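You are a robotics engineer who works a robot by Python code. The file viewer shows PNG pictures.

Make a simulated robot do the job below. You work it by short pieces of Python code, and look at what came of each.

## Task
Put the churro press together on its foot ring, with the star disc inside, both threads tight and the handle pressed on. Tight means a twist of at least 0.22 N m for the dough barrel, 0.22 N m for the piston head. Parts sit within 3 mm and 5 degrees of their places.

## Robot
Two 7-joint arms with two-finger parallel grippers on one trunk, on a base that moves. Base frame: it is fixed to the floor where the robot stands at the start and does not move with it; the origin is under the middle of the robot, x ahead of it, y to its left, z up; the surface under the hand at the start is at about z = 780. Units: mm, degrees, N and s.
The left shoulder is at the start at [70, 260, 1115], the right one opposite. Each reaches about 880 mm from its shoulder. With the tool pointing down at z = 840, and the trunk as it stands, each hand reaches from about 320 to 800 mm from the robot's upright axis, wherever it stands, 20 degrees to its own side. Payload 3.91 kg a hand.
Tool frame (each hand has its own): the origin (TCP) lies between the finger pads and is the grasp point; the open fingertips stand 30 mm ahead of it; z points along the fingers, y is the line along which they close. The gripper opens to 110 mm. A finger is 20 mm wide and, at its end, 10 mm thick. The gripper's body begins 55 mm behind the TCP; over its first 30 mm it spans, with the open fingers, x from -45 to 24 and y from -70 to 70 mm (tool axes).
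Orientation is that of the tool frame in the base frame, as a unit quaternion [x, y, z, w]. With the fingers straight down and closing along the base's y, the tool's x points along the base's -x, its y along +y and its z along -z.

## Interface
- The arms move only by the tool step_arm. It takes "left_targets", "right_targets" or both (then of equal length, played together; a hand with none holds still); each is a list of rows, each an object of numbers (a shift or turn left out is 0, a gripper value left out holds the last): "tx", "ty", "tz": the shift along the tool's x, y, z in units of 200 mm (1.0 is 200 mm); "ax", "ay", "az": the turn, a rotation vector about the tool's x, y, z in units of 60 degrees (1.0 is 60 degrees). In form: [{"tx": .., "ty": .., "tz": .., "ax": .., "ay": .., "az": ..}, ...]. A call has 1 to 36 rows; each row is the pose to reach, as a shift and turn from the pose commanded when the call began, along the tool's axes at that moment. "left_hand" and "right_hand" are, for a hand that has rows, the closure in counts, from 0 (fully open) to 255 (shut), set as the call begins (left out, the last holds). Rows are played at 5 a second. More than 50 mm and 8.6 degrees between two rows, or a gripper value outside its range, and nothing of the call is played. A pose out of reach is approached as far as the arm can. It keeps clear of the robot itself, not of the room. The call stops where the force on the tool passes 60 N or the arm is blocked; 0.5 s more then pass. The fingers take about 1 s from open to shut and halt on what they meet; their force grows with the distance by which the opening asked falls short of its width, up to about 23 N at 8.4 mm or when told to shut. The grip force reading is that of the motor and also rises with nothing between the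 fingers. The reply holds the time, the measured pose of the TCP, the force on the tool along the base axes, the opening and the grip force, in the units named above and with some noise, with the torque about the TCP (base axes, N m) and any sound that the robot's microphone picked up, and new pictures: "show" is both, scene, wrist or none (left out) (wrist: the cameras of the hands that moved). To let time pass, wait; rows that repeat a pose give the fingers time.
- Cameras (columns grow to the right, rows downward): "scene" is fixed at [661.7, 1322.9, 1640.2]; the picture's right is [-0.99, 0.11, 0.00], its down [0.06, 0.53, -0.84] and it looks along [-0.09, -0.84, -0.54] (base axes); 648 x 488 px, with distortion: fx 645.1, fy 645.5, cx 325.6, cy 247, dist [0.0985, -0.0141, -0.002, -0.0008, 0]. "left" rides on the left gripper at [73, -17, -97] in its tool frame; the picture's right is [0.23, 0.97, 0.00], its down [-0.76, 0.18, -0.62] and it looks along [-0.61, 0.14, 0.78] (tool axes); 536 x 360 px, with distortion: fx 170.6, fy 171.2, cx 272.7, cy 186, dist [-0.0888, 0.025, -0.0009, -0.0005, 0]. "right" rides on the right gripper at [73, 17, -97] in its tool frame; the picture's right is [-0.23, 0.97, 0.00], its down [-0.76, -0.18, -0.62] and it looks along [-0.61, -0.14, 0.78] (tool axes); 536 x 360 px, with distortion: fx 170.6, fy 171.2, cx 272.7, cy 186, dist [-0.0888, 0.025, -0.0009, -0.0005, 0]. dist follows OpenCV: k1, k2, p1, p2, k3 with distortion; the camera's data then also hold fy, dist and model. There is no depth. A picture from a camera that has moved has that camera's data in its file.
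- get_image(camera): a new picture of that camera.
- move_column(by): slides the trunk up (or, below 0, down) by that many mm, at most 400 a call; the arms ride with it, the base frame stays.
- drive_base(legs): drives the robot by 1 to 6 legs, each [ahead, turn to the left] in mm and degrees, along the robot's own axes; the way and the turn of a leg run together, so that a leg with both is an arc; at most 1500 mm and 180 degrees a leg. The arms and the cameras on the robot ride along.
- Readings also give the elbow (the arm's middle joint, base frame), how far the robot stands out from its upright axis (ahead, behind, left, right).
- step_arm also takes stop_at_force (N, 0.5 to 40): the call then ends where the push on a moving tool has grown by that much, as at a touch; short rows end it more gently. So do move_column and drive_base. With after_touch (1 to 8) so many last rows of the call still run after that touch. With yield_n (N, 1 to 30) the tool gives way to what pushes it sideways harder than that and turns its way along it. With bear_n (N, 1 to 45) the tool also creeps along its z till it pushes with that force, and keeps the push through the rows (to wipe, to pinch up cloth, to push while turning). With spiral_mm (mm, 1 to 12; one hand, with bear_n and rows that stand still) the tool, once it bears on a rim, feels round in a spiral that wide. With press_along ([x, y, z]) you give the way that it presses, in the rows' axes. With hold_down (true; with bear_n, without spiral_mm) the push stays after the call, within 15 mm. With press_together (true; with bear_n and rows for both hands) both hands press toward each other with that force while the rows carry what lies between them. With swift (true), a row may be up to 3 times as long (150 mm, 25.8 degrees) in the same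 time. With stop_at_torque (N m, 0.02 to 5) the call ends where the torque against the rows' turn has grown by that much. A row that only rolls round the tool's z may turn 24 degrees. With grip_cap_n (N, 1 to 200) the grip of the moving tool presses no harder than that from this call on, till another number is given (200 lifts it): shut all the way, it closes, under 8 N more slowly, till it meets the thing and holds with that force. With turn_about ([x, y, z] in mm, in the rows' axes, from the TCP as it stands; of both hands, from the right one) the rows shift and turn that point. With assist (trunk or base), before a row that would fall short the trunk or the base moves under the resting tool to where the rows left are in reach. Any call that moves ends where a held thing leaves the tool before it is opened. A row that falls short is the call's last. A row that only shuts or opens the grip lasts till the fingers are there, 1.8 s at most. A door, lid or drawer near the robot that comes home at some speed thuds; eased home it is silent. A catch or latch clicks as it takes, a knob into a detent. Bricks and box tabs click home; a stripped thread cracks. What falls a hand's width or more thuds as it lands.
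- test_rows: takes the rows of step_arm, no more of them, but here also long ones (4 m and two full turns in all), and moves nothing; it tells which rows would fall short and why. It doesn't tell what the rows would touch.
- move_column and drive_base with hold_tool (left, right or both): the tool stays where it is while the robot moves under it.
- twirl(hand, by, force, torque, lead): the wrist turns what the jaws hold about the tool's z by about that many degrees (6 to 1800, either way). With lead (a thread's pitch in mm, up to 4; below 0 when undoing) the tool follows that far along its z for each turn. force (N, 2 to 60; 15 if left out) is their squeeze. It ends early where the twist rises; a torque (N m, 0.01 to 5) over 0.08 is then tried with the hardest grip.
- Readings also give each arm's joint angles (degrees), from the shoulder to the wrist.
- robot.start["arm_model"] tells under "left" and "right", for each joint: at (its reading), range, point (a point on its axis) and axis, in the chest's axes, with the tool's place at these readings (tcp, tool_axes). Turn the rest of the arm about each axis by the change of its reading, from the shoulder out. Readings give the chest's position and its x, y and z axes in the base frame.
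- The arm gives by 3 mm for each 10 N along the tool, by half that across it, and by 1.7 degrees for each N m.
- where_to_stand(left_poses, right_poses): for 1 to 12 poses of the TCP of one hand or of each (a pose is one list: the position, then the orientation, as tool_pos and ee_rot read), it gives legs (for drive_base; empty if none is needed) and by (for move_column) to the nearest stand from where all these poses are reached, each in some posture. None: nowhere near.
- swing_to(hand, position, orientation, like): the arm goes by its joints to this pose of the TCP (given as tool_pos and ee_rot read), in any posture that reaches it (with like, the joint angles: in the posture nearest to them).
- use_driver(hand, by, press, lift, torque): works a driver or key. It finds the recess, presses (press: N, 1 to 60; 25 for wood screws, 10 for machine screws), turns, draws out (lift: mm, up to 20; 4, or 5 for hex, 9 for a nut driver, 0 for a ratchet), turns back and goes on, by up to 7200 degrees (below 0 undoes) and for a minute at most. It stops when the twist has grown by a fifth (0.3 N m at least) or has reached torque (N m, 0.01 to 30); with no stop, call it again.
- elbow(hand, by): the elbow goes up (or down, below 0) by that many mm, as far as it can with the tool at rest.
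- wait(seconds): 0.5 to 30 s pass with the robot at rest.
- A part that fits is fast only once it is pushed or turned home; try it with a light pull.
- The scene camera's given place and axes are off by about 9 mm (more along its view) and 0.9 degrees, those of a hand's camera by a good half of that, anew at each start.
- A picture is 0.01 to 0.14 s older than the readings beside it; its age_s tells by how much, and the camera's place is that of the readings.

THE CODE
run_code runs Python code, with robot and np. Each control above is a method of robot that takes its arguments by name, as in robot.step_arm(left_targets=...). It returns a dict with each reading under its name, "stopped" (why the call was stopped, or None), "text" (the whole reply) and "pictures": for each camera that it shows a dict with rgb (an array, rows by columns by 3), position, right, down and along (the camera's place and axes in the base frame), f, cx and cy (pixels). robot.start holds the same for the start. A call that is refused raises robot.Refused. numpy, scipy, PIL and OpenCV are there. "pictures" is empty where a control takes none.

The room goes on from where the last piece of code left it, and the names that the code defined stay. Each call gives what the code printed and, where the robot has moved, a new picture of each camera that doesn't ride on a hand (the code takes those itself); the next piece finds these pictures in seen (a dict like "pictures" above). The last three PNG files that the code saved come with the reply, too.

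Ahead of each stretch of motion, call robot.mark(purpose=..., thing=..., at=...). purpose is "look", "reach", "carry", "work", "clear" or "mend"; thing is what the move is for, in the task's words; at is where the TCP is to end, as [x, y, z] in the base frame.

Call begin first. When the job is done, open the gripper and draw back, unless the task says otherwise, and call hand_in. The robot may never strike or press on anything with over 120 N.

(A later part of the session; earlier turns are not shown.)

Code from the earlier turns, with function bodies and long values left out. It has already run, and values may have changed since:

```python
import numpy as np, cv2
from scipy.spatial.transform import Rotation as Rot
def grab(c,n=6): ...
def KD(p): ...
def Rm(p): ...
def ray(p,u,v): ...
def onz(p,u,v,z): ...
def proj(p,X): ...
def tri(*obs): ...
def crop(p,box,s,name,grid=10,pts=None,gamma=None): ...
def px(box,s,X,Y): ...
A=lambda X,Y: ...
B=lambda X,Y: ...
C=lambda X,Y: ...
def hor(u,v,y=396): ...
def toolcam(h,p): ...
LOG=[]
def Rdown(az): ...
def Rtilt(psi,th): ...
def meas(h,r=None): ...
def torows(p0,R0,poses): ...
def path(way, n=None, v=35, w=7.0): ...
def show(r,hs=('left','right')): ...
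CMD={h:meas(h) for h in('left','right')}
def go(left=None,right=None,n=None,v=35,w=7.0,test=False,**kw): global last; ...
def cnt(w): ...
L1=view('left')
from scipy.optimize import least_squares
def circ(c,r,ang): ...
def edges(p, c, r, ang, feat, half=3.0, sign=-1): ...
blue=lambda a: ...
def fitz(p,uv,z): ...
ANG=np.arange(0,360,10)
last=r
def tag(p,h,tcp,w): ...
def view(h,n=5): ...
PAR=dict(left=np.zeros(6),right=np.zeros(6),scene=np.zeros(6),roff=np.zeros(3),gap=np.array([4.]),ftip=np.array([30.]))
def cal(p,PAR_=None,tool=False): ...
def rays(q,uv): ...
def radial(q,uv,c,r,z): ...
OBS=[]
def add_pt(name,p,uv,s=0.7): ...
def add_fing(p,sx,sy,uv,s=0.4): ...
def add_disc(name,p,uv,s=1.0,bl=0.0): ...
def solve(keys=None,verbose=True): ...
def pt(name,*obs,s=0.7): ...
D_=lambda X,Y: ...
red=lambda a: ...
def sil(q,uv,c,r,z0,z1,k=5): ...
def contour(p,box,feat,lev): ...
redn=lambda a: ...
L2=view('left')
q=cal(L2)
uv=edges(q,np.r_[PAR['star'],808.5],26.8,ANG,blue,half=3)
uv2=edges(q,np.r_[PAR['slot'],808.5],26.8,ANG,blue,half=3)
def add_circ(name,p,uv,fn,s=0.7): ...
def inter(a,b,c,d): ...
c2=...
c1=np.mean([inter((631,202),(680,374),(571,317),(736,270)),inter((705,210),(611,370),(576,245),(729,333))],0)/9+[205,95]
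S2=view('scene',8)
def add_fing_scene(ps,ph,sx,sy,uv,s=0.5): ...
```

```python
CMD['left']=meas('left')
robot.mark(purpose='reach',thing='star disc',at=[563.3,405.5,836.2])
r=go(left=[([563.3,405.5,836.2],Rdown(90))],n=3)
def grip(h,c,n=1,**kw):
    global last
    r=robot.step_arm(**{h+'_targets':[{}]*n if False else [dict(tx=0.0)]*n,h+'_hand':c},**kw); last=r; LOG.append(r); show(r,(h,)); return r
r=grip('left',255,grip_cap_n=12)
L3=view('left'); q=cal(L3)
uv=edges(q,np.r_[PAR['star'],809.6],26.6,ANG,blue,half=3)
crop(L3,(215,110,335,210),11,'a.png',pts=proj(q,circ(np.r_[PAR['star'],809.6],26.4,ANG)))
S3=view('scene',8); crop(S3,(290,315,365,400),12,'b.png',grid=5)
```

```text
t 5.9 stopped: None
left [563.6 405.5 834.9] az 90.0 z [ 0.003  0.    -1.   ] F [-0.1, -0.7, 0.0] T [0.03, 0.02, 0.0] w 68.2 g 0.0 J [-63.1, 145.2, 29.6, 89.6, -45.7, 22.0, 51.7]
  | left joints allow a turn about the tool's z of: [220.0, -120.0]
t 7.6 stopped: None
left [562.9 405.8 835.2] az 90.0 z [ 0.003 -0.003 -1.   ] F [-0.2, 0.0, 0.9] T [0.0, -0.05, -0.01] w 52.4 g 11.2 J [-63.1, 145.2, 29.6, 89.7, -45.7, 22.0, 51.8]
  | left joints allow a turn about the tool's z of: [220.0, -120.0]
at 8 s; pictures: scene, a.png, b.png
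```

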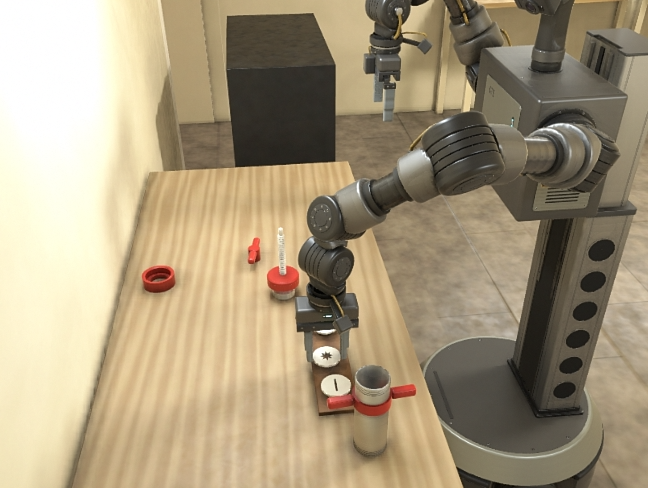

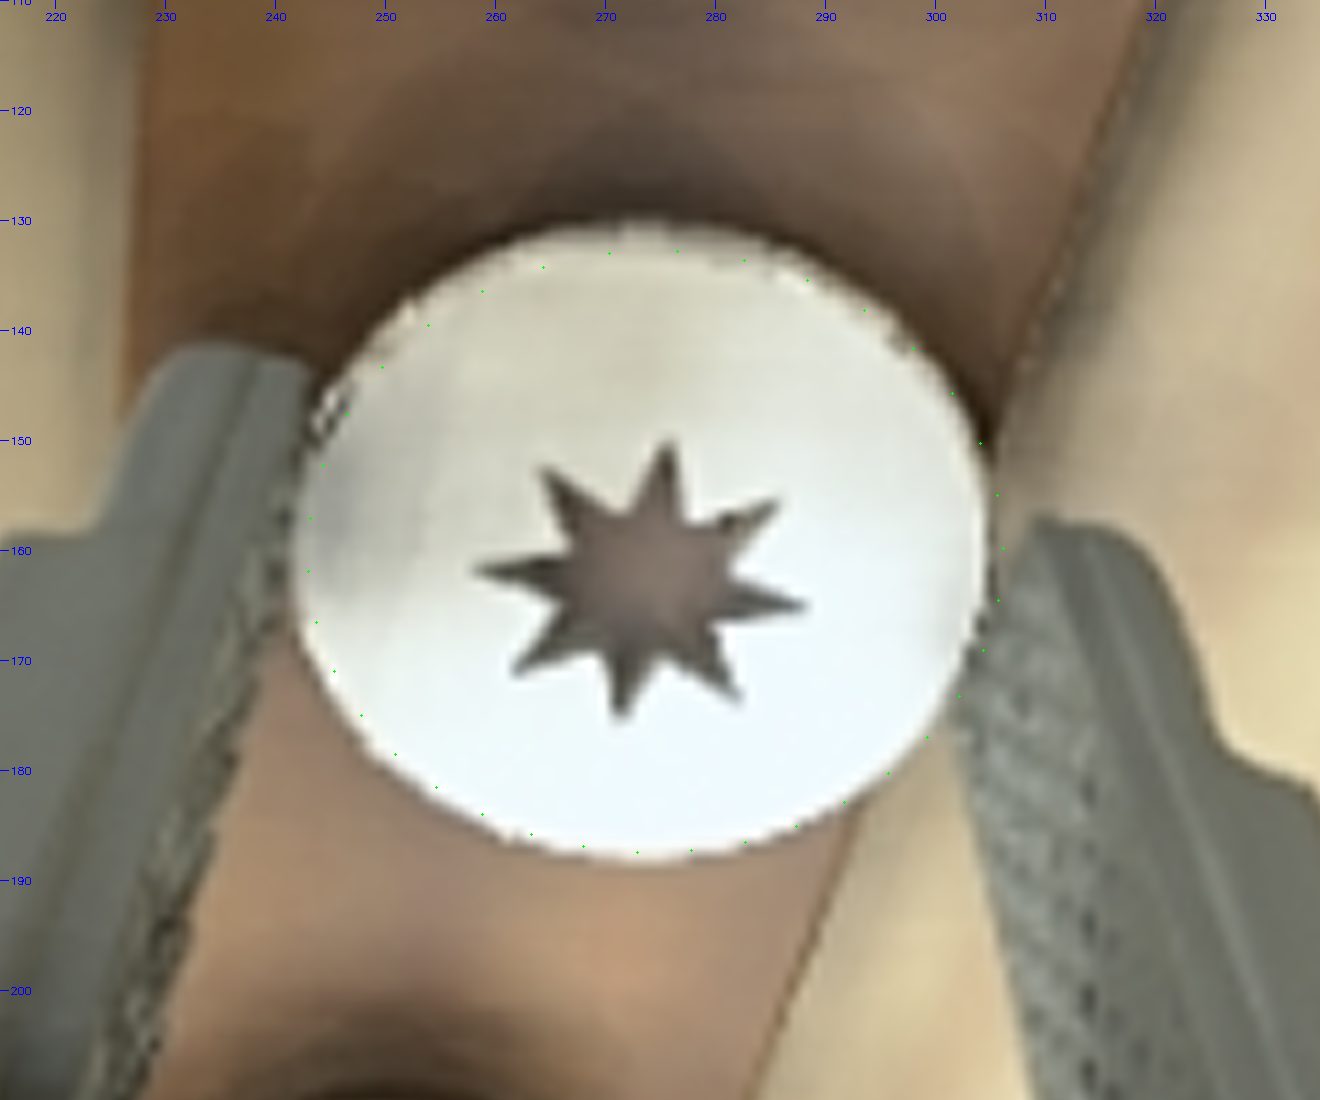

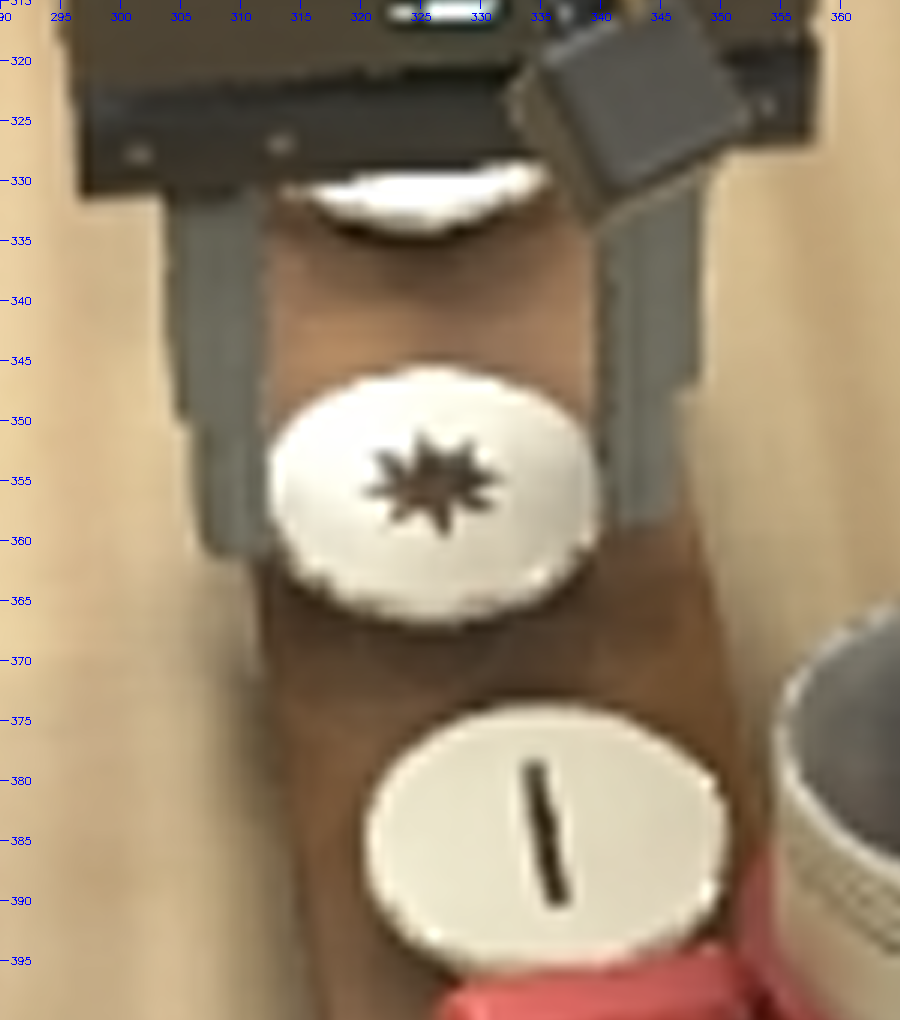

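```python
def PQ(p,R): return [float(x) for x in p]+[float(x) for x in Rot.from_matrix(R).as_quat()]
W=np.array([868,93.])
lp=[PQ([511,597,940],Rdown(180)),PQ([632,164,940],Rdown(180)),PQ([693,19,830],Rdown(180)),PQ([*W,835],Rdown(150)),PQ([*W,960],Rdown(200)),PQ([*W,960],Rdown(60)),PQ([*W,1120],Rdown(200)),PQ([*W,1070],Rdown(60))]
Rr=Rtilt(60,20)
rp=[PQ(np.array([909,93,803])-22*Rr[:,2],Rr),PQ(np.array([868,93,803])-22*Rr[:,2],Rr)]
r=robot.where_to_stand(left_poses=lp,right_poses=rp); print(r['text'])
r=robot.where_to_stand(left_poses=lp); print(r['text'])
r=robot.where_to_stand(right_poses=rp); print(r['text'])
# own arm model
AM=robot.start['arm_model']
def fk(h,q,pts=False):
    m=AM[h]; R=np.eye(3); t=np.zeros(3); P=[]
    for i in range(7):
        a=np.array(m['axis'][i]); a=a/np.linalg.norm(a); c=np.array(m['point'][i]); P.append(R@c+t)
        Ri=Rot.from_rotvec(a*(q[i]-m['at'][i]),degrees=True).as_matrix(); t=R@(c-Ri@c)+t; R=R@Ri
    out=(R@np.array(m['tcp'])+t,R@np.array(m['tool_axes']).T)
    return (*out,np.array(P)) if pts else out
print(fk('left',last['left_joint angles'])[0]+last['chest position'],last['left_tool_pos'],last['chest position'])
def ik(h,p,R,q0,chest,wq=0.02):
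    rg=np.array(AM[h]['range'],float); q0=np.clip(np.array(q0,float),rg[:,0]+1,rg[:,1]-1)
    def f(q):
        t,Rq=fk(h,q); return np.r_[t+chest-p,3*Rot.from_matrix(R.T@Rq).as_rotvec(degrees=True),wq*(q-q0)]
    s=least_squares(f,q0,bounds=(rg[:,0],rg[:,1])); return s.x,np.linalg.norm(s.fun[:6])
for d in (200,260):
  for cz in (1115,1200):
    ch=np.array([d,0,cz]); print('drive',d,'chest',cz)
    for P_ in lp:
        q,e=ik('left',np.array(P_[:3]),Rot.from_quat(P_[3:]).as_matrix(),AM['left']['at'],ch); print(' L',np.round(P_[:3]),q.round(),round(e,1))
    for P_ in rp:
        q,e=ik('right',np.array(P_[:3]),Rot.from_quat(P_[3:]).as_matrix(),[151,9,-112,112,-52,51,-40],ch); print(' R',np.round(P_[:3]),q.round(),round(e,1),(fk('right',q,True)[2][3:6]+ch).round().tolist())
```

```text
legs: None
by: None
legs: [[0.0, -26.6], [167.7, 0.0], [0.0, -3.4]]
by: 0.0
legs: [[0.0, 18.4], [237.2, 0.0], [0.0, -18.4]]
by: -100.0
[562.71476587 406.01540957 835.34293223] [562.9, 405.8, 835.2] [-0.6, 0.8, 1114.8]
drive 200 chest 1115
 L [511. 597. 940.] [  4. 120. -21. 115. -62.  20. 113.] 0.0
 L [632. 164. 940.] [-66. 147.  75. 121. -70.  19. 172.] 39.9
 L [693.  19. 830.] [-66. 147.  52. 123. -29.   0. 172.] 148.6
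 L [868.  93. 835.] [-66. 147.  49. 103. -28.   6. 132.] 155.1
 L [868.  93. 960.] [-66. 147.  66.  96. -46.  13. 172.] 126.7
 L [868.  93. 960.] [-66. 147.  66.  98. -45.  12.  41.] 124.2
 L [ 868.   93. 1120.] [-65. 147.  89.  89. -66.  17. 172.] 129.6
 L [ 868.   93. 1070.] [-66. 147.  83.  93. -61.  15.  38.] 123.0
 R [899.  75. 811.] [  79.    8. -120.   63.   13.    2.  -87.] 0.0 [[638.0, -288.0, 1027.0], [771.0, -141.0, 902.0], [809.0, -80.0, 876.0]]
 R [858.  75. 811.] [  80.   11. -122.   75.   15.   -6.  -89.] 0.0 [[638.0, -309.0, 1036.0], [740.0, -146.0, 902.0], [768.0, -80.0, 876.0]]
drive 200 chest 1200
 L [511. 597. 940.] [ -7. 115. -24. 115. -51.  10. 115.] 0.0
 L [632. 164. 940.] [-66. 147.  55. 125. -50.   6. 172.] 48.0
 L [693.  19. 830.] [-66. 147.  42. 124. -21.  -4. 171.] 188.7
 L [868.  93. 835.] [-66. 147.  39. 106. -20.   2. 130.] 194.7
 L [868.  93. 960.] [-66. 147.  54. 100. -33.   9. 172.] 144.3
 L [868.  93. 960.] [-66. 147.  54. 101. -33.   8.  42.] 141.6
 L [ 868.   93. 1120.] [-66. 147.  77.  93. -57.  16. 172.] 122.6
 L [ 868.   93. 1070.] [-66. 147.  70.  97. -49.  13.  41.] 122.0
 R [899.  75. 811.] [  67.    3. -118.   46.   16.   10.  -92.] 0.0 [[613.0, -253.0, 1039.0], [761.0, -134.0, 902.0], [809.0, -80.0, 876.0]]
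 R [858.  75. 811.] [  69.    7. -122.   61.   19.    0.  -93.] 0.0 [[618.0, -283.0, 1051.0], [732.0, -142.0, 902.0], [768.0, -80.0, 876.0]]
drive 260 chest 1115
 L [511. 597. 940.] [ 13. 128. -39. 123. -51.  19. 112.] 0.0
 L [632. 164. 940.] [-66. 147.  76. 128. -70.  23. 172.] 61.3
 L [693.  19. 830.] [-66. 147.  51. 129. -28.  -2. 172.] 142.4
 L [868.  93. 835.] [-66. 147.  50. 108. -32.   5. 135.] 131.1
 L [868.  93. 960.] [-66. 147.  69. 101. -52.  16. 172.] 108.6
 L [868.  93. 960.] [-66. 147.  69. 104. -52.  13.  46.] 101.8
 L [ 868.   93. 1120.] [-64. 147.  92.  93. -73.  22. 172.] 112.2
 L [ 868.   93. 1070.] [-66. 147.  87.  99. -68.  17.  44.] 102.4
 R [899.  75. 811.] [  81.   13. -123.   80.   16.  -10.  -90.] 0.0 [[697.0, -317.0, 1038.0], [785.0, -148.0, 902.0], [809.0, -80.0, 876.0]]
 R [858.  75. 811.] [  81.   15. -124.   90.   18.  -17.  -93.] 0.0 [[695.0, -330.0, 1039.0], [753.0, -152.0, 900.0], [768.0, -80.0, 876.0]]
drive 260 chest 1200
 L [511. 597. 940.] [ -0. 122. -44. 122. -38.   8. 113.] 0.0
 L [632. 164. 940.] [-66. 147.  53. 133. -47.   3. 172.] 57.9
 L [693.  19. 830.] [-66. 147.  41. 130. -21.  -6. 172.] 181.0
 L [868.  93. 835.] [-66. 147.  39. 111. -21.   1. 133.] 170.9
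 L [868.  93. 960.] [-66. 147.  55. 105. -37.   9. 172.] 124.3
 L [868.  93. 960.] [-66. 147.  56. 107. -38.   7.  46.] 117.9
 L [ 868.   93. 1120.] [-66. 147.  81.  97. -64.  19. 172.] 105.1
 L [ 868.   93. 1070.] [-66. 147.  74. 103. -56.  14.  46.] 99.9
 R [899.  75. 811.] [  70.    9. -123.   67.   20.   -4.  -95.] 0.0 [[679.0, -293.0, 1054.0], [777.0, -145.0, 902.0], [809.0, -80.0, 876.0]]
 R [858.  75. 811.] [  70.   11. -125.   77.   23.  -11.  -98.] 0.0 [[677.0, -310.0, 1056.0], [745.0, -149.0, 900.0], [768.0, -80.0, 876.0]]
at 8 s; pictures: scene
```

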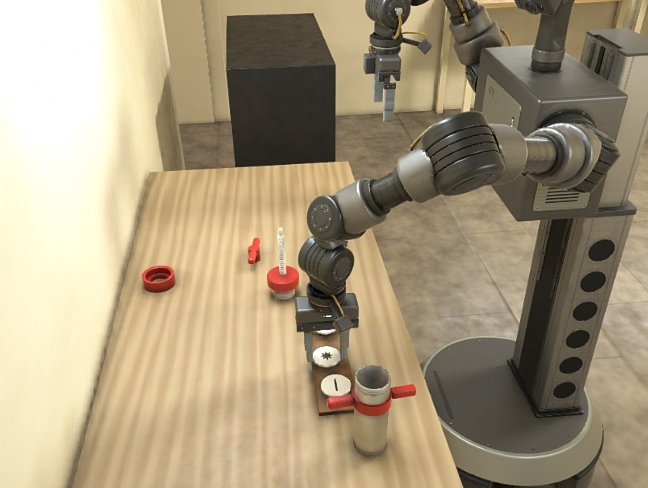

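```python
import time
def rodr(a,th):
    K=np.array([[0,-a[2],a[1]],[a[2],0,-a[0]],[-a[1],a[0],0]]); return np.eye(3)+np.sin(th)*K+(1-np.cos(th))*K@K
AX={h:np.array(AM[h]['axis'])/np.linalg.norm(AM[h]['axis'],axis=1)[:,None] for h in AM}
PT={h:np.array(AM[h]['point']) for h in AM}; AT={h:np.array(AM[h]['at']) for h in AM}; RG={h:np.array(AM[h]['range'],float) for h in AM}
def fkj(h,q):
    R=np.eye(3); t=np.zeros(3); P=np.zeros((7,3)); A=np.zeros((7,3)); d=np.radians(q-AT[h])
    for i in range(7):
        c=PT[h][i]; P[i]=R@c+t; A[i]=R@AX[h][i]; Ri=rodr(AX[h][i],d[i]); t=R@(c-Ri@c)+t; R=R@Ri
    p=R@np.array(AM[h]['tcp'])+t
    return p,R@np.array(AM[h]['tool_axes']).T,np.r_[np.cross(A,p-P).T,200*A.T]*np.pi/180,P
def ikf(h,p,R,q0,m=2.0,free7=False,it=60):
    lo=RG[h][:,0]+m; hi=RG[h][:,1]-m
    if free7: lo[6]=-1e3; hi[6]=1e3
    q=np.clip(np.array(q0,float),lo,hi)
    for k in range(it):
        t,Rq,J,P=fkj(h,q); E=R@Rq.T; e=np.r_[p-t,200*cv2.Rodrigues(E)[0][:,0]]
        if np.linalg.norm(e)<0.5: break
        act=np.ones(7,bool)
        for _ in range(4):
            Ja=J*act; dq=Ja.T@np.linalg.solve(Ja@Ja.T+0.1*np.eye(6),e)
            bad=act&(((q<=lo+1e-6)&(dq<0))|((q>=hi-1e-6)&(dq>0)))
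            if not bad.any(): break
            act&=~bad
        dq*=min(1,15/(abs(dq).max()+1e-9)); q=np.clip(q+dq,lo,hi)
    return q,np.linalg.norm(e),P
def local(b,p,R):
    Z=Rot.from_euler('z',b[2],degrees=True).as_matrix(); return Z.T@(np.array(p,float)-[b[0],b[1],b[3]]),Z.T@R
# reach map for tool down, in chest frame
for fam,h,q0 in (('Lflip','left',[-40,140,35,90,-60,30,100]),('Lnorm','left',[130,20,-115,100,-50,40,0])):
  for z in (-400,-280,-160,-30):
    print(fam,'tcp z rel chest',z)
    for x in (750,650,550,450,350,250):
        print('  x%4d '%x+''.join('#' if ikf(h,np.array([x,y,z],float),Rdown(150),q0,free7=True,it=30)[1]<1 else '.' for y in range(750,-201,-50)))
print('        y from 750 to -200 step 50')
```

```text
Lflip tcp z rel chest -400
  x 750 ....................
  x 650 ....................
  x 550 ....................
  x 450 ....................
  x 350 .#####..............
  x 250 #######.............
Lflip tcp z rel chest -280
  x 750 ....................
  x 650 ....................
  x 550 ...#####............
  x 450 ##########..........
  x 350 ##########..........
  x 250 ######..............
Lflip tcp z rel chest -160
  x 750 ....................
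  x 650 ....................
  x 550 .#########..........
  x 450 ###########.........
  x 350 #########...........
  x 250 ######..............
Lflip tcp z rel chest -30
  x 750 ....................
  x 650 ....................
  x 550 .#...##.............
  x 450 ##########..........
  x 350 ###########.........
  x 250 #######.............
Lnorm tcp z rel chest -400
  x 750 ....................
  x 650 .....##########.....
  x 550 ..###############...
  x 450 ##################..
  x 350 ##################..
  x 250 ########....#####...
Lnorm tcp z rel chest -280
  x 750 ....................
  x 650 .....###########....
  x 550 ..###############...
  x 450 ##################..
  x 350 ##.###############..
  x 250 .#####........###...
Lnorm tcp z rel chest -160
  x 750 ....................
  x 650 ......##########....
  x 550 ...##############...
  x 450 ...###############..
  x 350 ......###...######..
  x 250 #..............###..
Lnorm tcp z rel chest -30
  x 750 ....................
  x 650 .........####.......
  x 550 ......###########...
  x 450 ......############..
  x 350 .......############.
  x 250 ..............#####.
        y from 750 to -200 step 50
at 8 s; pictures: none, as the robot has not moved
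```

```python
t0=time.time()
xs=np.arange(-200,751,50); ys=np.arange(-200,901,50); zs=np.arange(-400,151,50)
def reachgrid(q0):
    G=np.zeros((len(xs),len(ys),len(zs)),bool)
    for i,x in enumerate(xs):
        for j,y in enumerate(ys):
            rr=np.hypot(x-70,y-260)
            if rr>700 or rr<200: continue
            qq=None
            for k,z in enumerate(zs):
                q,e,_=ikf('left',np.array([x,y,z],float),Rdown(150),q0 if qq is None else qq,free7=True,it=20,m=3)
                G[i,j,k]=e<1; qq=q if e<1 else None
    return G
GF=reachgrid([-30,135,20,90,-60,30,100]); print(time.time()-t0)
for k in (1,3,5,7,9,11):
    print('z',zs[k])
    for i in range(len(xs)-3,-1,-2): print('  x%4d '%xs[i]+''.join('#' if g else '.' for g in GF[i,::-1,k]))
print('y from 900 down')
```

```text
44.914751052856445
z -350
  x 650 .......................
  x 550 .......................
  x 450 .....######............
  x 350 ...#########...........
  x 250 .#########.............
  x 150 #########..............
  x  50 ########...............
  x -50 .########..............
  x-150 .#######...............
z -250
  x 650 .......................
  x 550 .....######............
  x 450 ...##########..........
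  x 350 .###########...........
  x 250 #########..............
  x 150 .#######...............
  x  50 ########...............
  x -50 ########...............
  x-150 .#######...............
z -150
  x 650 .......................
  x 550 ....########...........
  x 450 ..############.........
  x 350 .##########............
  x 250 #########..............
  x 150 ########...............
  x  50 #######................
  x -50 ########...............
  x-150 ########...............
z -50
  x 650 .......................
  x 550 ....#..###.............
  x 450 ..###########..........
  x 350 .#############.........
  x 250 #########..............
  x 150 ########...............
  x  50 #####..................
  x -50 #######................
  x-150 ######.................
z 50
  x 650 .......................
  x 550 .......................
  x 450 ...#.....#.............
  x 350 ..############.........
  x 250 .###########...........
  x 150 ####...................
  x  50 ###....................
  x -50 .####..................
  x-150 .###...................
z 150
  x 650 .......................
  x 550 .......................
  x 450 .......................
  x 350 .......................
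  x 250 ..#....................
  x 150 .##....................
  x  50 .###...................
  x -50 .###...................
  x-150 ..###..................
y from 900 down
at 8 s; pictures: none, as the robot has not moved
```

```python
from scipy.interpolate import RegularGridInterpolator as RGI
gf=RGI((xs,ys,zs),GF.astype(float),bounds_error=False,fill_value=0)
PTS=np.array([[511,597,940],[511,597,990],[*W,835],[*W,960],[*W,1080],[*W,1130],[632,164,935],[632,164,1050],[693,19,830],[693,19,950]],float)
res=[]
for bx in range(100,331,20):
  for by in range(-400,201,25):
    for hd in range(-60,11,5):
      for cz in (1015,1065,1115,1165):
        Z=Rot.from_euler('z',hd,degrees=True).as_matrix(); v=gf((PTS-[bx,by,cz])@Z)
        if v[2:].min()>0.7: res.append((round(v[2:].min(),2),round(v.min(),2),bx,by,hd,cz))
print(len(res))
ok=[]
for s in sorted(res,key=lambda s:np.hypot(s[2],s[3])+3*abs(s[4]))[:150]:
    good=[]
    for psi in (30,60,90):
        Rr=Rtilt(psi,20); p,R=local(s[2:],np.array([909,93,803])-22*Rr[:,2],Rr)
        if ikf('right',p,R,[80,10,-120,70,15,0,-80],it=25)[1]<1: good.append(psi)
    if good: ok.append((s,good))
print(len(ok)); print(ok[:15])
print('normal family')
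for b in ((230,0,0,1200),(250,0,0,1220),(250,0,0,1260),(220,0,0,1240)):
    print(b)
    for P_ in PTS:
        p,R=local(b,P_,Rdown(150)); q,e,Pj=ikf('left',p,R,[110,30,-115,100,-50,40,0],free7=True); print('  ',P_,q.round(),round(e,1),'elbow',(Pj[3]+[b[0],b[1],b[3]]).round())
    Rr=Rtilt(60,20); p,R=local(b,np.array([909,93,803])-22*Rr[:,2],Rr); q,e,_=ikf('right',p,R,[80,10,-120,70,15,0,-80]); print('  R',q.round(),round(e,1))
```

```text
1050
0
[]
normal family
(230, 0, 0, 1200)
   [511. 597. 940.] [ 51. 100. -57. 117. -82.   3.  79.] 0.4 elbow [ 281.  637. 1238.]
   [511. 597. 990.] [ 32. 105. -35. 118. -82.  10.  80.] 0.2 elbow [ 278.  630. 1282.]
   [868.  93. 835.] [  87.   -2. -114.   45.  -71.   14.  110.] 0.4 elbow [ 676.  219. 1167.]
   [868.  93. 960.] [ 100.    0. -112.   54.  -78.   21.  114.] 0.3 elbow [ 674.  234. 1257.]
   [ 868.   93. 1080.] [ 114.   -3. -120.   51.  -82.   38.  110.] 0.2 elbow [ 650.  211. 1338.]
   [ 868.   93. 1130.] [ 119.   -7. -129.   46.  -82.   50.  106.] 0.5 elbow [ 633.  188. 1366.]
   [632. 164. 935.] [ 107.   23. -114.  129.  -67.    1.  164.] 0.0 elbow [ 648.  380. 1291.]
   [ 632.  164. 1050.] [ 121.   25. -106.  131.  -70.   20.  165.] 0.0 elbow [ 607.  396. 1378.]
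   [693.  19. 830.] [  88.    1. -110.   94.  -70.   -3.  152.] 0.4 elbow [ 678.  238. 1178.]
   [693.  19. 950.] [ 103.    3. -105.  101.  -73.   10.  159.] 0.0 elbow [ 671.  247. 1278.]
  R [  70.    6. -125.   57.   21.    2.  -89.] 0.0
(250, 0, 0, 1220)
   [511. 597. 940.] [ 71. 101. -79. 118. -82.  -0.  78.] 0.4 elbow [ 282.  637. 1239.]
   [511. 597. 990.] [ 47. 105. -51. 120. -82.   7.  79.] 0.2 elbow [ 279.  632. 1285.]
   [868.  93. 835.] [  85.    1. -112.   53.  -69.    9.  115.] 0.2 elbow [ 696.  238. 1178.]
   [868.  93. 960.] [  99.    4. -110.   63.  -76.   17.  120.] 0.2 elbow [ 696.  255. 1269.]
   [ 868.   93. 1080.] [ 112.    2. -112.   62.  -82.   29.  118.] 0.4 elbow [ 676.  244. 1351.]
   [ 868.   93. 1130.] [ 118.   -1. -118.   58.  -82.   39.  115.] 0.1 elbow [ 660.  227. 1386.]
   [632. 164. 935.] [ 105.   22. -116.  132.  -66.   -3.  167.] 0.1 elbow [ 674.  373. 1298.]
   [ 632.  164. 1050.] [ 120.   25. -108.  135.  -67.   16.  170.] 0.3 elbow [ 632.  391. 1392.]
   [693.  19. 830.] [  86.    1. -111.   96.  -69.   -6.  155.] 0.0 elbow [ 697.  236. 1183.]
   [693.  19. 950.] [ 101.    2. -107.  105.  -72.    7.  163.] 0.1 elbow [ 693.  244. 1286.]
  R [  68.    6. -126.   59.   23.   -0.  -91.] 0.0
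(250, 0, 0, 1260)
   [511. 597. 940.] [ 101.  100. -111.  115.  -82.   -6.   75.] 0.1 elbow [ 284.  638. 1242.]
   [511. 597. 990.] [ 65. 101. -72. 119. -82.   1.  78.] 0.1 elbow [ 282.  637. 1289.]
   [868.  93. 835.] [  81.   -1. -113.   47.  -67.    8.  111.] 0.3 elbow [ 691.  225. 1187.]
   [868.  93. 960.] [  95.    3. -111.   61.  -74.   14.  119.] 0.2 elbow [ 699.  252. 1280.]
   [ 868.   93. 1080.] [ 107.    3. -110.   63.  -80.   24.  119.] 0.2 elbow [ 685.  251. 1363.]
   [ 868.   93. 1130.] [ 113.    2. -113.   61.  -82.   31.  117.] 0.5 elbow [ 673.  241. 1398.]
   [632. 164. 935.] [  99.   21. -118.  129.  -66.   -9.  165.] 0.0 elbow [ 681.  369. 1301.]
   [ 632.  164. 1050.] [ 115.   23. -111.  135.  -67.    9.  170.] 0.2 elbow [ 649.  384. 1402.]
   [693.  19. 830.] [  81.    0. -112.   91.  -68.  -10.  151.] 0.3 elbow [ 692.  234. 1188.]
   [693.  19. 950.] [  96.    2. -108.  103.  -71.    2.  161.] 0.1 elbow [ 698.  241. 1292.]
  R [  62.    3. -126.   48.   25.    5.  -91.] 0.2
(220, 0, 0, 1240)
   [511. 597. 940.] [ 83.  96. -91. 113. -82.  -3.  77.] 0.3 elbow [ 283.  640. 1241.]
   [511. 597. 990.] [ 39. 100. -45. 116. -82.   4.  80.] 0.4 elbow [ 281.  637. 1287.]
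   [868.  93. 835.] [  81.   -8. -118.   29.  -68.   19.  103.] 0.2 elbow [ 655.  181. 1170.]
   [868.  93. 960.] [  96.   -2. -114.   48.  -76.   20.  111.] 0.5 elbow [ 666.  220. 1266.]
   [ 868.   93. 1080.] [ 108.   -4. -117.   47.  -82.   33.  108.] 0.2 elbow [ 651.  208. 1345.]
   [ 868.   93. 1130.] [ 114.   -7. -125.   44.  -82.   44.  106.] 0.4 elbow [ 637.  190. 1377.]
   [632. 164. 935.] [ 101.   22. -115.  125.  -67.   -3.  159.] 0.0 elbow [ 647.  378. 1294.]
   [ 632.  164. 1050.] [ 116.   25. -109.  129.  -70.   14.  163.] 0.0 elbow [ 615.  391. 1387.]
   [693.  19. 830.] [  83.    0. -111.   87.  -69.   -6.  146.] 0.1 elbow [ 664.  234. 1184.]
   [693.  19. 950.] [  98.    2. -107.   97.  -72.    6.  155.] 0.0 elbow [ 667.  243. 1284.]
  R [  63.    1. -124.   42.   23.   10.  -89.] 0.3
at 8 s; pictures: none, as the robot has not moved
```

```python
rng=np.random.default_rng(0)
def sols(h,p,R,N=60,free7=True):
    out=[]
    for i in range(N):
        q0=rng.uniform(RG[h][:,0],RG[h][:,1]); q,e,P=ikf(h,p,R,q0,free7=free7,it=40,m=1)
        if e<1: out.append((q,P))
    return out
for b in ((240,0,0,1220),(240,0,0,1260),(240,0,0,1300),(240,0,0,1340),(200,0,0,1260),(260,20,8,1260)):
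    p,R=local(b,[511,597,940],Rdown(180)); S_=sols('left',p,R)
    S_=sorted(S_,key=lambda s:s[0][1]); print(b,len(S_))
    for q,P in S_[:2]+S_[len(S_)//2:len(S_)//2+1]: print('   ',q.round(),P[3].round())
    p,R=local(b,[*W,835],Rdown(150)); print('   W',ikf('left',p,R,[85,5,-115,60,-70,10,110],free7=True)[0:2])
```

```text
(240, 0, 0, 1220) 32
    [ 93.  20.  95. 117.  83.  -0. 134.] [416. 415.  16.]
    [  93.   20.   95.  117.   83.   -0. -226.] [416. 415.  16.]
    [ 72.  99. -79. 117. -83.  -0. 108.] [ 42. 638.  16.]
   W (array([  85.40296548,   -0.81796145, -114.08299399,   48.6148065 ,
        -68.50910864,   11.98933396,  112.70439018]), np.float64(0.33170430377924937))
(240, 0, 0, 1260) 30
    [  87.   20.  100.  114.   83.   -6. -224.] [415. 416. -21.]
    [ 87.  20. 100. 114.  83.  -6. 136.] [415. 416. -21.]
    [ 107.   99. -115.  114.  -83.   -6. -255.] [ 43. 638. -22.]
   W (array([  81.03466597,   -3.32350531, -116.70450465,   41.69723248,
        -65.36884674,   12.82396995,  109.95827546]), np.float64(0.1253225672376834))
(240, 0, 0, 1300) 34
    [ 81.  19. 104. 110.  83. -11. 140.] [411. 414. -60.]
    [  82.   20.  104.  110.   82.  -11. -220.] [412. 415. -57.]
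    [ 115.   98. -131.  111.  -76.   -9.  103.] [ 50. 638. -32.]
   W (array([  76.04674852,   -7.27236862, -120.86969222,   31.31301796,
        -62.03776016,   16.17098493,  106.46739296]), np.float64(0.27914784977490287))
(240, 0, 0, 1340) 38
    [ 75.  19. 106. 106.  83. -17. 145.] [404. 409. -99.]
    [ 75.  19. 106. 106.  83. -17. 145.] [405. 410. -99.]
    [  47.   93.  -81.  108.  -57.   -8. -257.] [ 81. 640.  -4.]
   W (array([  69.58165594,  -14.23803694, -138.59952302,   16.35907151,
        -53.42411123,   31.63801401,  110.14536559]), np.float64(0.32715958043924087))
(200, 0, 0, 1260) 31
    [  87.   16.   99.  108.   83.   -5. -215.] [424. 395. -21.]
    [ 95.  18. 107. 110.  71.  -1. 143.] [420. 404.  23.]
    [  29.   93.  -44.  109.  -74.   -2. -253.] [ 90. 639.  11.]
   W (array([  79.09020114,  -14.10609662, -145.        ,   20.75765148,
        -52.7308876 ,   41.25518062,  115.01883978]), np.float64(2.3371082392460125))
(260, 20, 8, 1260) 38
    [ 87.   7.  99. 117.  83.  -6. 138.] [442. 335. -21.]
    [  88.    7.  100.  117.   83.   -6. -222.] [442. 335. -21.]
    [ 65.  87. -75. 117. -81.  -6. 112.] [121. 636. -15.]
   W (array([  80.57838821,  -21.        , -135.64228165,   28.99181231,
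        -57.97544307,   30.44783106,  114.60952946]), np.float64(0.47536674177048105))
at 8 s; pictures: none, as the robot has not moved
```

```python
robot.mark(purpose='carry',thing='star disc',at=[563,405,1060])
CMD['left']=(np.array([563.3,405.5,835.2]),Rdown(90))
r=go(left=[([563.3,405.5,870],Rdown(92)),([560,405,955],Rdown(120))],v=30)
r=robot.move_column(by=110); last=r; show(r); print(r['chest position'])
L4=view('left'); crop(L4,(215,110,335,210),8,'a.png')
ch=np.array(r['chest position']); q0=np.array(r['left_joint angles'])
for tgt in ([620,93,1070],[600,200,1070],[560,400,1070],[520,500,1070]):
    q1,e,_=ikf('left',np.array(tgt,float)-ch,Rdown(150),[105,10,-112,70,-75,20,115])
    T=np.array([fkj('left',q0+(q1-q0)*s)[0]+ch for s in np.linspace(0,1,9)]); print(tgt,q1.round(),round(e,1)); print(T.round().tolist())
```

```text
t 9.5 stopped: stopped in row 8 (left hand): the held thing left the tool; the commanded pose is now the measured one
left [563.6 405.2 935.8] az 112.3 z [ 0.005 -0.003 -1.   ] F [-0.4, 0.3, -0.5] T [0.01, 0.02, -0.02] w 22.5 g 0.0 J [-51.8, 144.5, 32.3, 90.9, -56.0, 29.5, 71.1]
  | left joints allow a turn about the tool's z of: [240.0, -110.0]
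  | stopped in row 8 (left hand): the held thing left the tool; the commanded pose is now the measured one
t 11.5 stopped: None
left [ 563.   405.7 1046.2] az 112.4 z [ 0.002 -0.004 -1.   ] F [0.0, -0.4, -0.2] T [0.03, 0.0, 0.01] w 0.1 g 0.1 J [-51.9, 144.4, 32.4, 90.8, -56.1, 29.6, 71.0]
right [ 383.5  -54.4 1245.5] az 179.9 z [-0.002 -0.004 -1.   ] F [0.3, -0.2, 0.3] T [0.04, 0.04, 0.01] w 110.0 g 0.1 J [151.3, 9.0, -112.8, 112.6, -52.0, 51.0, -161.0]
[0.7, 0.9, 1225.0]
[620, 93, 1070] [ 110.    2. -112.   61.  -82.   27.  118.] 0.1
[[563.0, 407.0, 1047.0], [496.0, 592.0, 1097.0], [407.0, 676.0, 1043.0], [381.0, 645.0, 933.0], [427.0, 525.0, 851.0], [499.0, 367.0, 840.0], [554.0, 226.0, 887.0], [588.0, 134.0, 964.0], [620.0, 93.0, 1070.0]]
[600, 200, 1070] [ 112.   19. -110.   78.  -82.   23.  118.] 0.3
[[563.0, 407.0, 1047.0], [499.0, 579.0, 1103.0], [413.0, 662.0, 1068.0], [378.0, 648.0, 977.0], [410.0, 555.0, 900.0], [473.0, 425.0, 879.0], [528.0, 305.0, 912.0], [566.0, 226.0, 976.0], [600.0, 200.0, 1070.0]]
[560, 400, 1070] [ 118.   42. -119.   86.  -82.   21.  100.] 0.0
[[563.0, 407.0, 1047.0], [501.0, 574.0, 1116.0], [409.0, 667.0, 1103.0], [356.0, 678.0, 1029.0], [365.0, 621.0, 950.0], [416.0, 532.0, 912.0], [474.0, 448.0, 923.0], [523.0, 400.0, 976.0], [560.0, 400.0, 1070.0]]
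[520, 500, 1070] [ 125.   53. -129.   86.  -82.   21.   88.] 0.2
[[563.0, 407.0, 1047.0], [501.0, 577.0, 1124.0], [403.0, 677.0, 1120.0], [339.0, 698.0, 1051.0], [338.0, 656.0, 970.0], [382.0, 582.0, 924.0], [439.0, 515.0, 928.0], [488.0, 484.0, 976.0], [520.0, 500.0, 1070.0]]
at 11 s; pictures: scene, a.png
```

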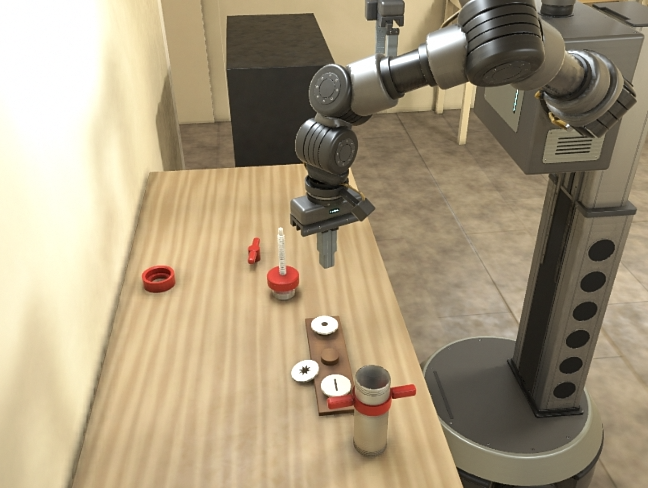

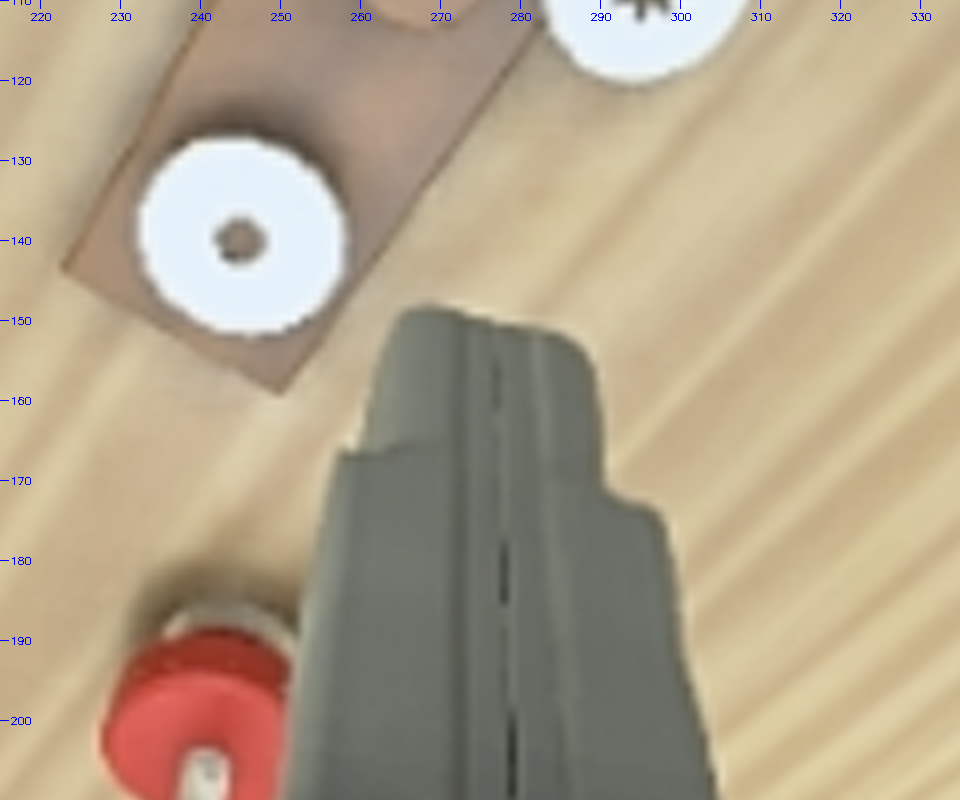

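```python
for r in LOG[-1:]: print(r['text'])
S4=view('scene',12); L4=view('left',8)
crop(S4,(280,335,360,405),14,'a.png',grid=5)
crop(L4,(235,50,335,135),12,'b.png',grid=5)
```

```text
time_s: 9.5
left_tool_pos: [563.6, 405.2, 935.8]
left_ee_rot: [0.557, 0.831, 0.0, 0.003]
left_ft_force: [-0.4, 0.3, -0.5]
left_wrist_torque: [0.01, 0.02, -0.02]
left_grip_width: 22.5
left_grasp_force: 0.0
left_joint angles: [-51.8, 144.5, 32.3, 90.9, -56.0, 29.5, 71.1]
left_elbow: [335.7, 462.3, 1291.1]
right_tool_pos: [383.8, -55.1, 1135.2]
right_ee_rot: [0.001, 1.0, -0.001, -0.001]
right_ft_force: [0.5, 0.7, -0.7]
right_wrist_torque: [0.02, 0.03, -0.02]
right_grip_width: 110.0
right_grasp_force: 0.0
right_joint angles: [151.3, 9.0, -112.8, 112.7, -51.9, 51.0, -161.0]
right_elbow: [264.1, -293.6, 1439.3]
left joints allow a turn about the tool's z of: [240.0, -110.0]
trunk travel left (down, up): [-625.0, 315.0]
robot x, y, heading: [-0.4, -0.4, -0.0]
stands out: [624.0, 284.0, 550.0, 364.0]
chest position: [0.9, 1.1, 1115.5]
chest axes: [[1.0, 0.0, -0.001], [0.0, 1.0, -0.0005], [0.001, 0.0005, 1.0]]
stopped in row 8 (left hand): the held thing left the tool; the commanded pose is now the measured one
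at 11 s; pictures: a.png, b.png
```

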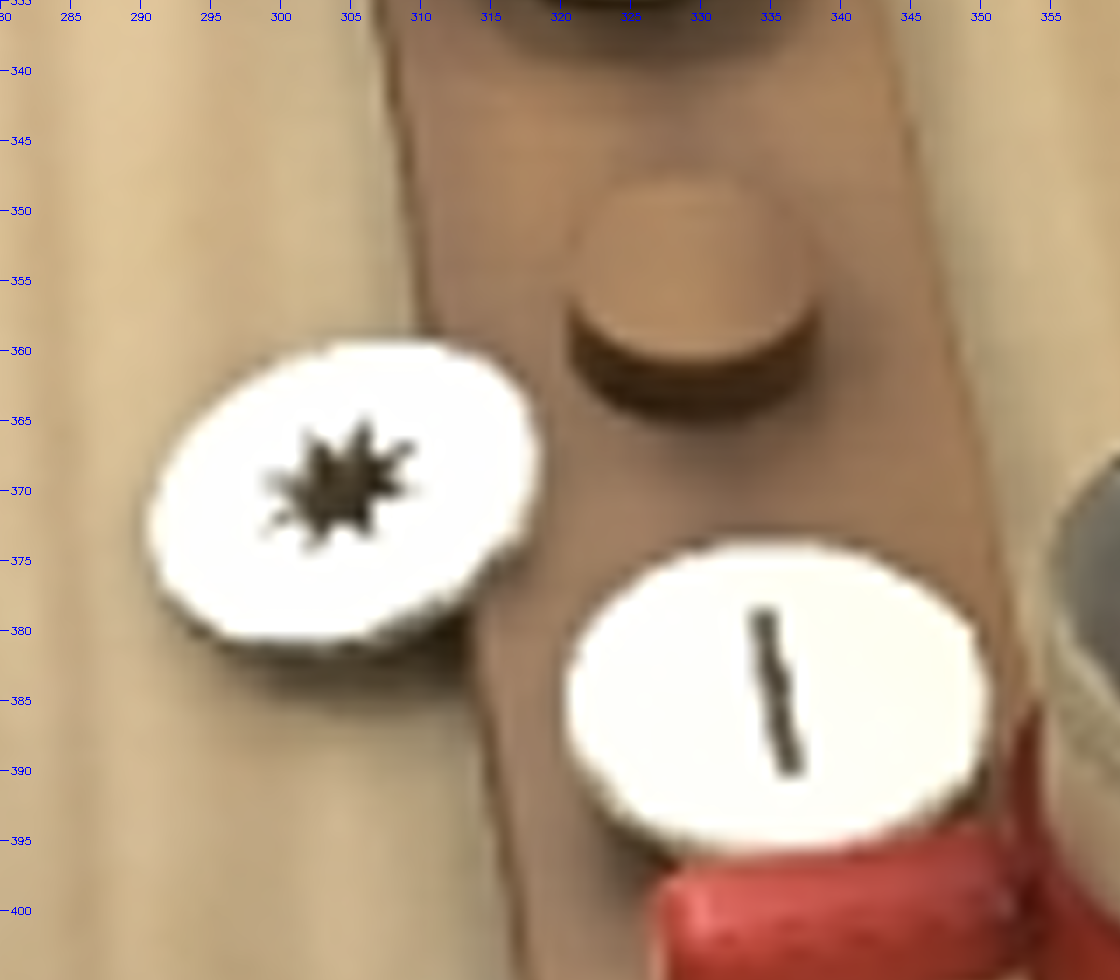

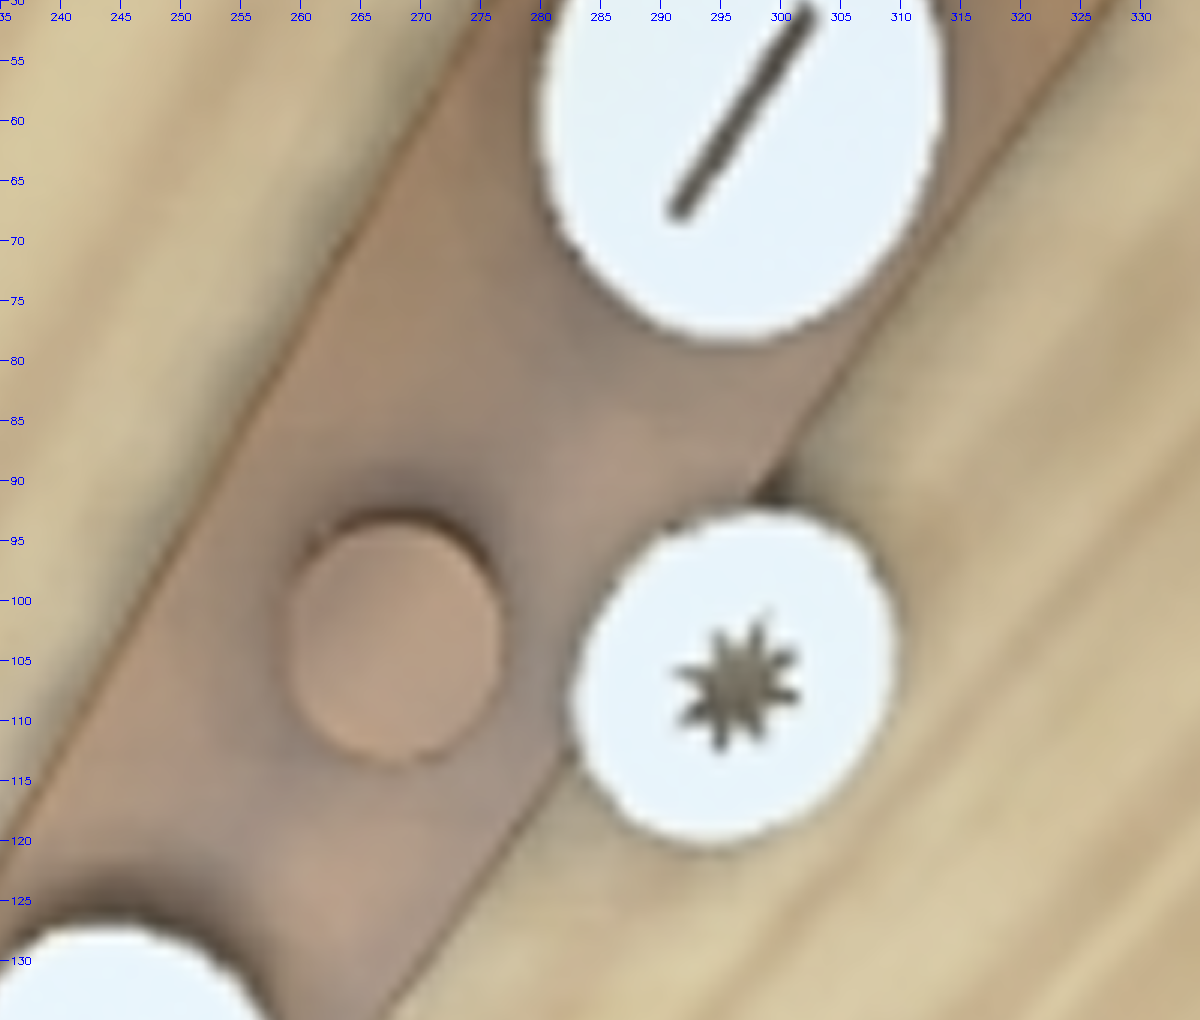

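```python
def tcirc(x,r,ang,dz=0):
    R=Rot.from_rotvec([x[3],x[4],0],degrees=True).as_matrix(); a=np.radians(ang)
    return np.array(x[:3])+np.c_[r*np.cos(a),r*np.sin(a),np.full(len(a),dz)]@R.T
def polyd(poly,uv):
    h=cv2.convexHull(poly.astype(np.float32)*100); return np.array([-cv2.pointPolygonTest(h,(float(u*100),float(v*100)),True)/100 for u,v in uv])
AF=np.arange(0,360,4.)
qs,ql=cal(S4),cal(L4)
c,_=tri((qs,304.4,369.6),(ql,296.3,107.0)); print(c,_)
us=contour(S4,(286,355,320,385),blue,185); ul=contour(L4,(280,88,314,124),blue,190)
f=least_squares(lambda x:np.r_[polyd(proj(qs,np.r_[tcirc(x,26.4,AF),tcirc(x,26.4,AF,-2)]),us)-x[5],polyd(proj(ql,np.r_[tcirc(x,26.4,AF),tcirc(x,26.4,AF,-2.5)]),ul)-x[6],x[5:]/0.5],[*c,0,12,0,0],diff_step=None,x_scale=1,jac='3-point',method='trf',loss='soft_l1',f_scale=0.4) if False else None
def num_ls(fn,x0,h=0.05,it=15):
    x=np.array(x0,float)
    for i in range(it):
        r=fn(x); J=np.array([(fn(x+h*e)-fn(x-h*e))/(2*h) for e in np.eye(len(x))]).T; w=1/np.sqrt(1+(r/0.6)**2)
        dx=-np.linalg.lstsq(J*w[:,None],r*w,rcond=None)[0]; x+=dx
        if abs(dx).max()<0.01: break
    return x,np.std(fn(x))
x,sd=num_ls(lambda x:np.r_[polyd(proj(qs,np.r_[tcirc(x,26.4,AF),tcirc(x,26.4,AF,-2)]),us)-x[5],polyd(proj(ql,np.r_[tcirc(x,26.4,AF),tcirc(x,26.4,AF,-2.5)]),ul)-x[6],x[5:]],[*c,0,12,0,0])
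print(x.round(2),sd); DP=x
print('low point of underside',tcirc(x,26.4,AF,-3)[:,2].min())
print('post top',tri((qs,329.4,354.2),(ql,268,103.5)))
print(PAR['b1'],PAR['b3'])
```

```text
[607.  421.2 792.5] [0.9, 0.9]
[6.0803e+02 4.2071e+02 7.9225e+02 2.7600e+00 1.2210e+01 3.3000e-01
 1.0000e-02] 0.47066865485153203
low point of underside 783.6025500071974
post top (array([556.9, 396.8, 803.6]), [0.9, 0.9])
[592.49671301 268.1431606  791.33169125] [590.41622779 528.36982023 790.94754576]
at 11 s; pictures: none, as the robot has not moved
```

```python
robot.mark(purpose='mend',thing='star disc',at=[608,421,812])
CMD['left']=meas('left')
r=go(left=[([604,419,900],Rdown(170)),([608,420.7,835],Rdown(180))],left_hand=cnt(70),v=32)
L5=view('left',8); S5=view('scene',8); q=cal(L5)
crop(L5,(205,85,345,205),9,'a.png',pts=proj(q,tcirc(DP,26.4,ANG)))
crop(S5,(275,320,355,400),12,'b.png',grid=5,pts=proj(cal(S5),[L5['tp']+L5['tR']@[x,y*37,30] for x in(-10,10) for y in(-1,1)]))
```

```text
t 13.6 stopped: None
left [594.8 415.5 950.4] az 155.4 z [ 0.006 -0.001 -1.   ] F [0.1, 0.1, 0.5] T [-0.02, -0.03, -0.04] w 69.9 g 0.0 J [-66.4, 146.8, 32.5, 79.8, -49.0, 26.3, 111.8]
  | left hand out of reach, approached as far as the arm can: row 8 (row 8: joint 1, 2 at its end (1 is at the shoulder); short by 9.0 mm and 2.0 degrees)
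  | left joints allow a turn about the tool's z of: [280.0, -60.0]
at 14 s; pictures: scene, a.png, b.png
```

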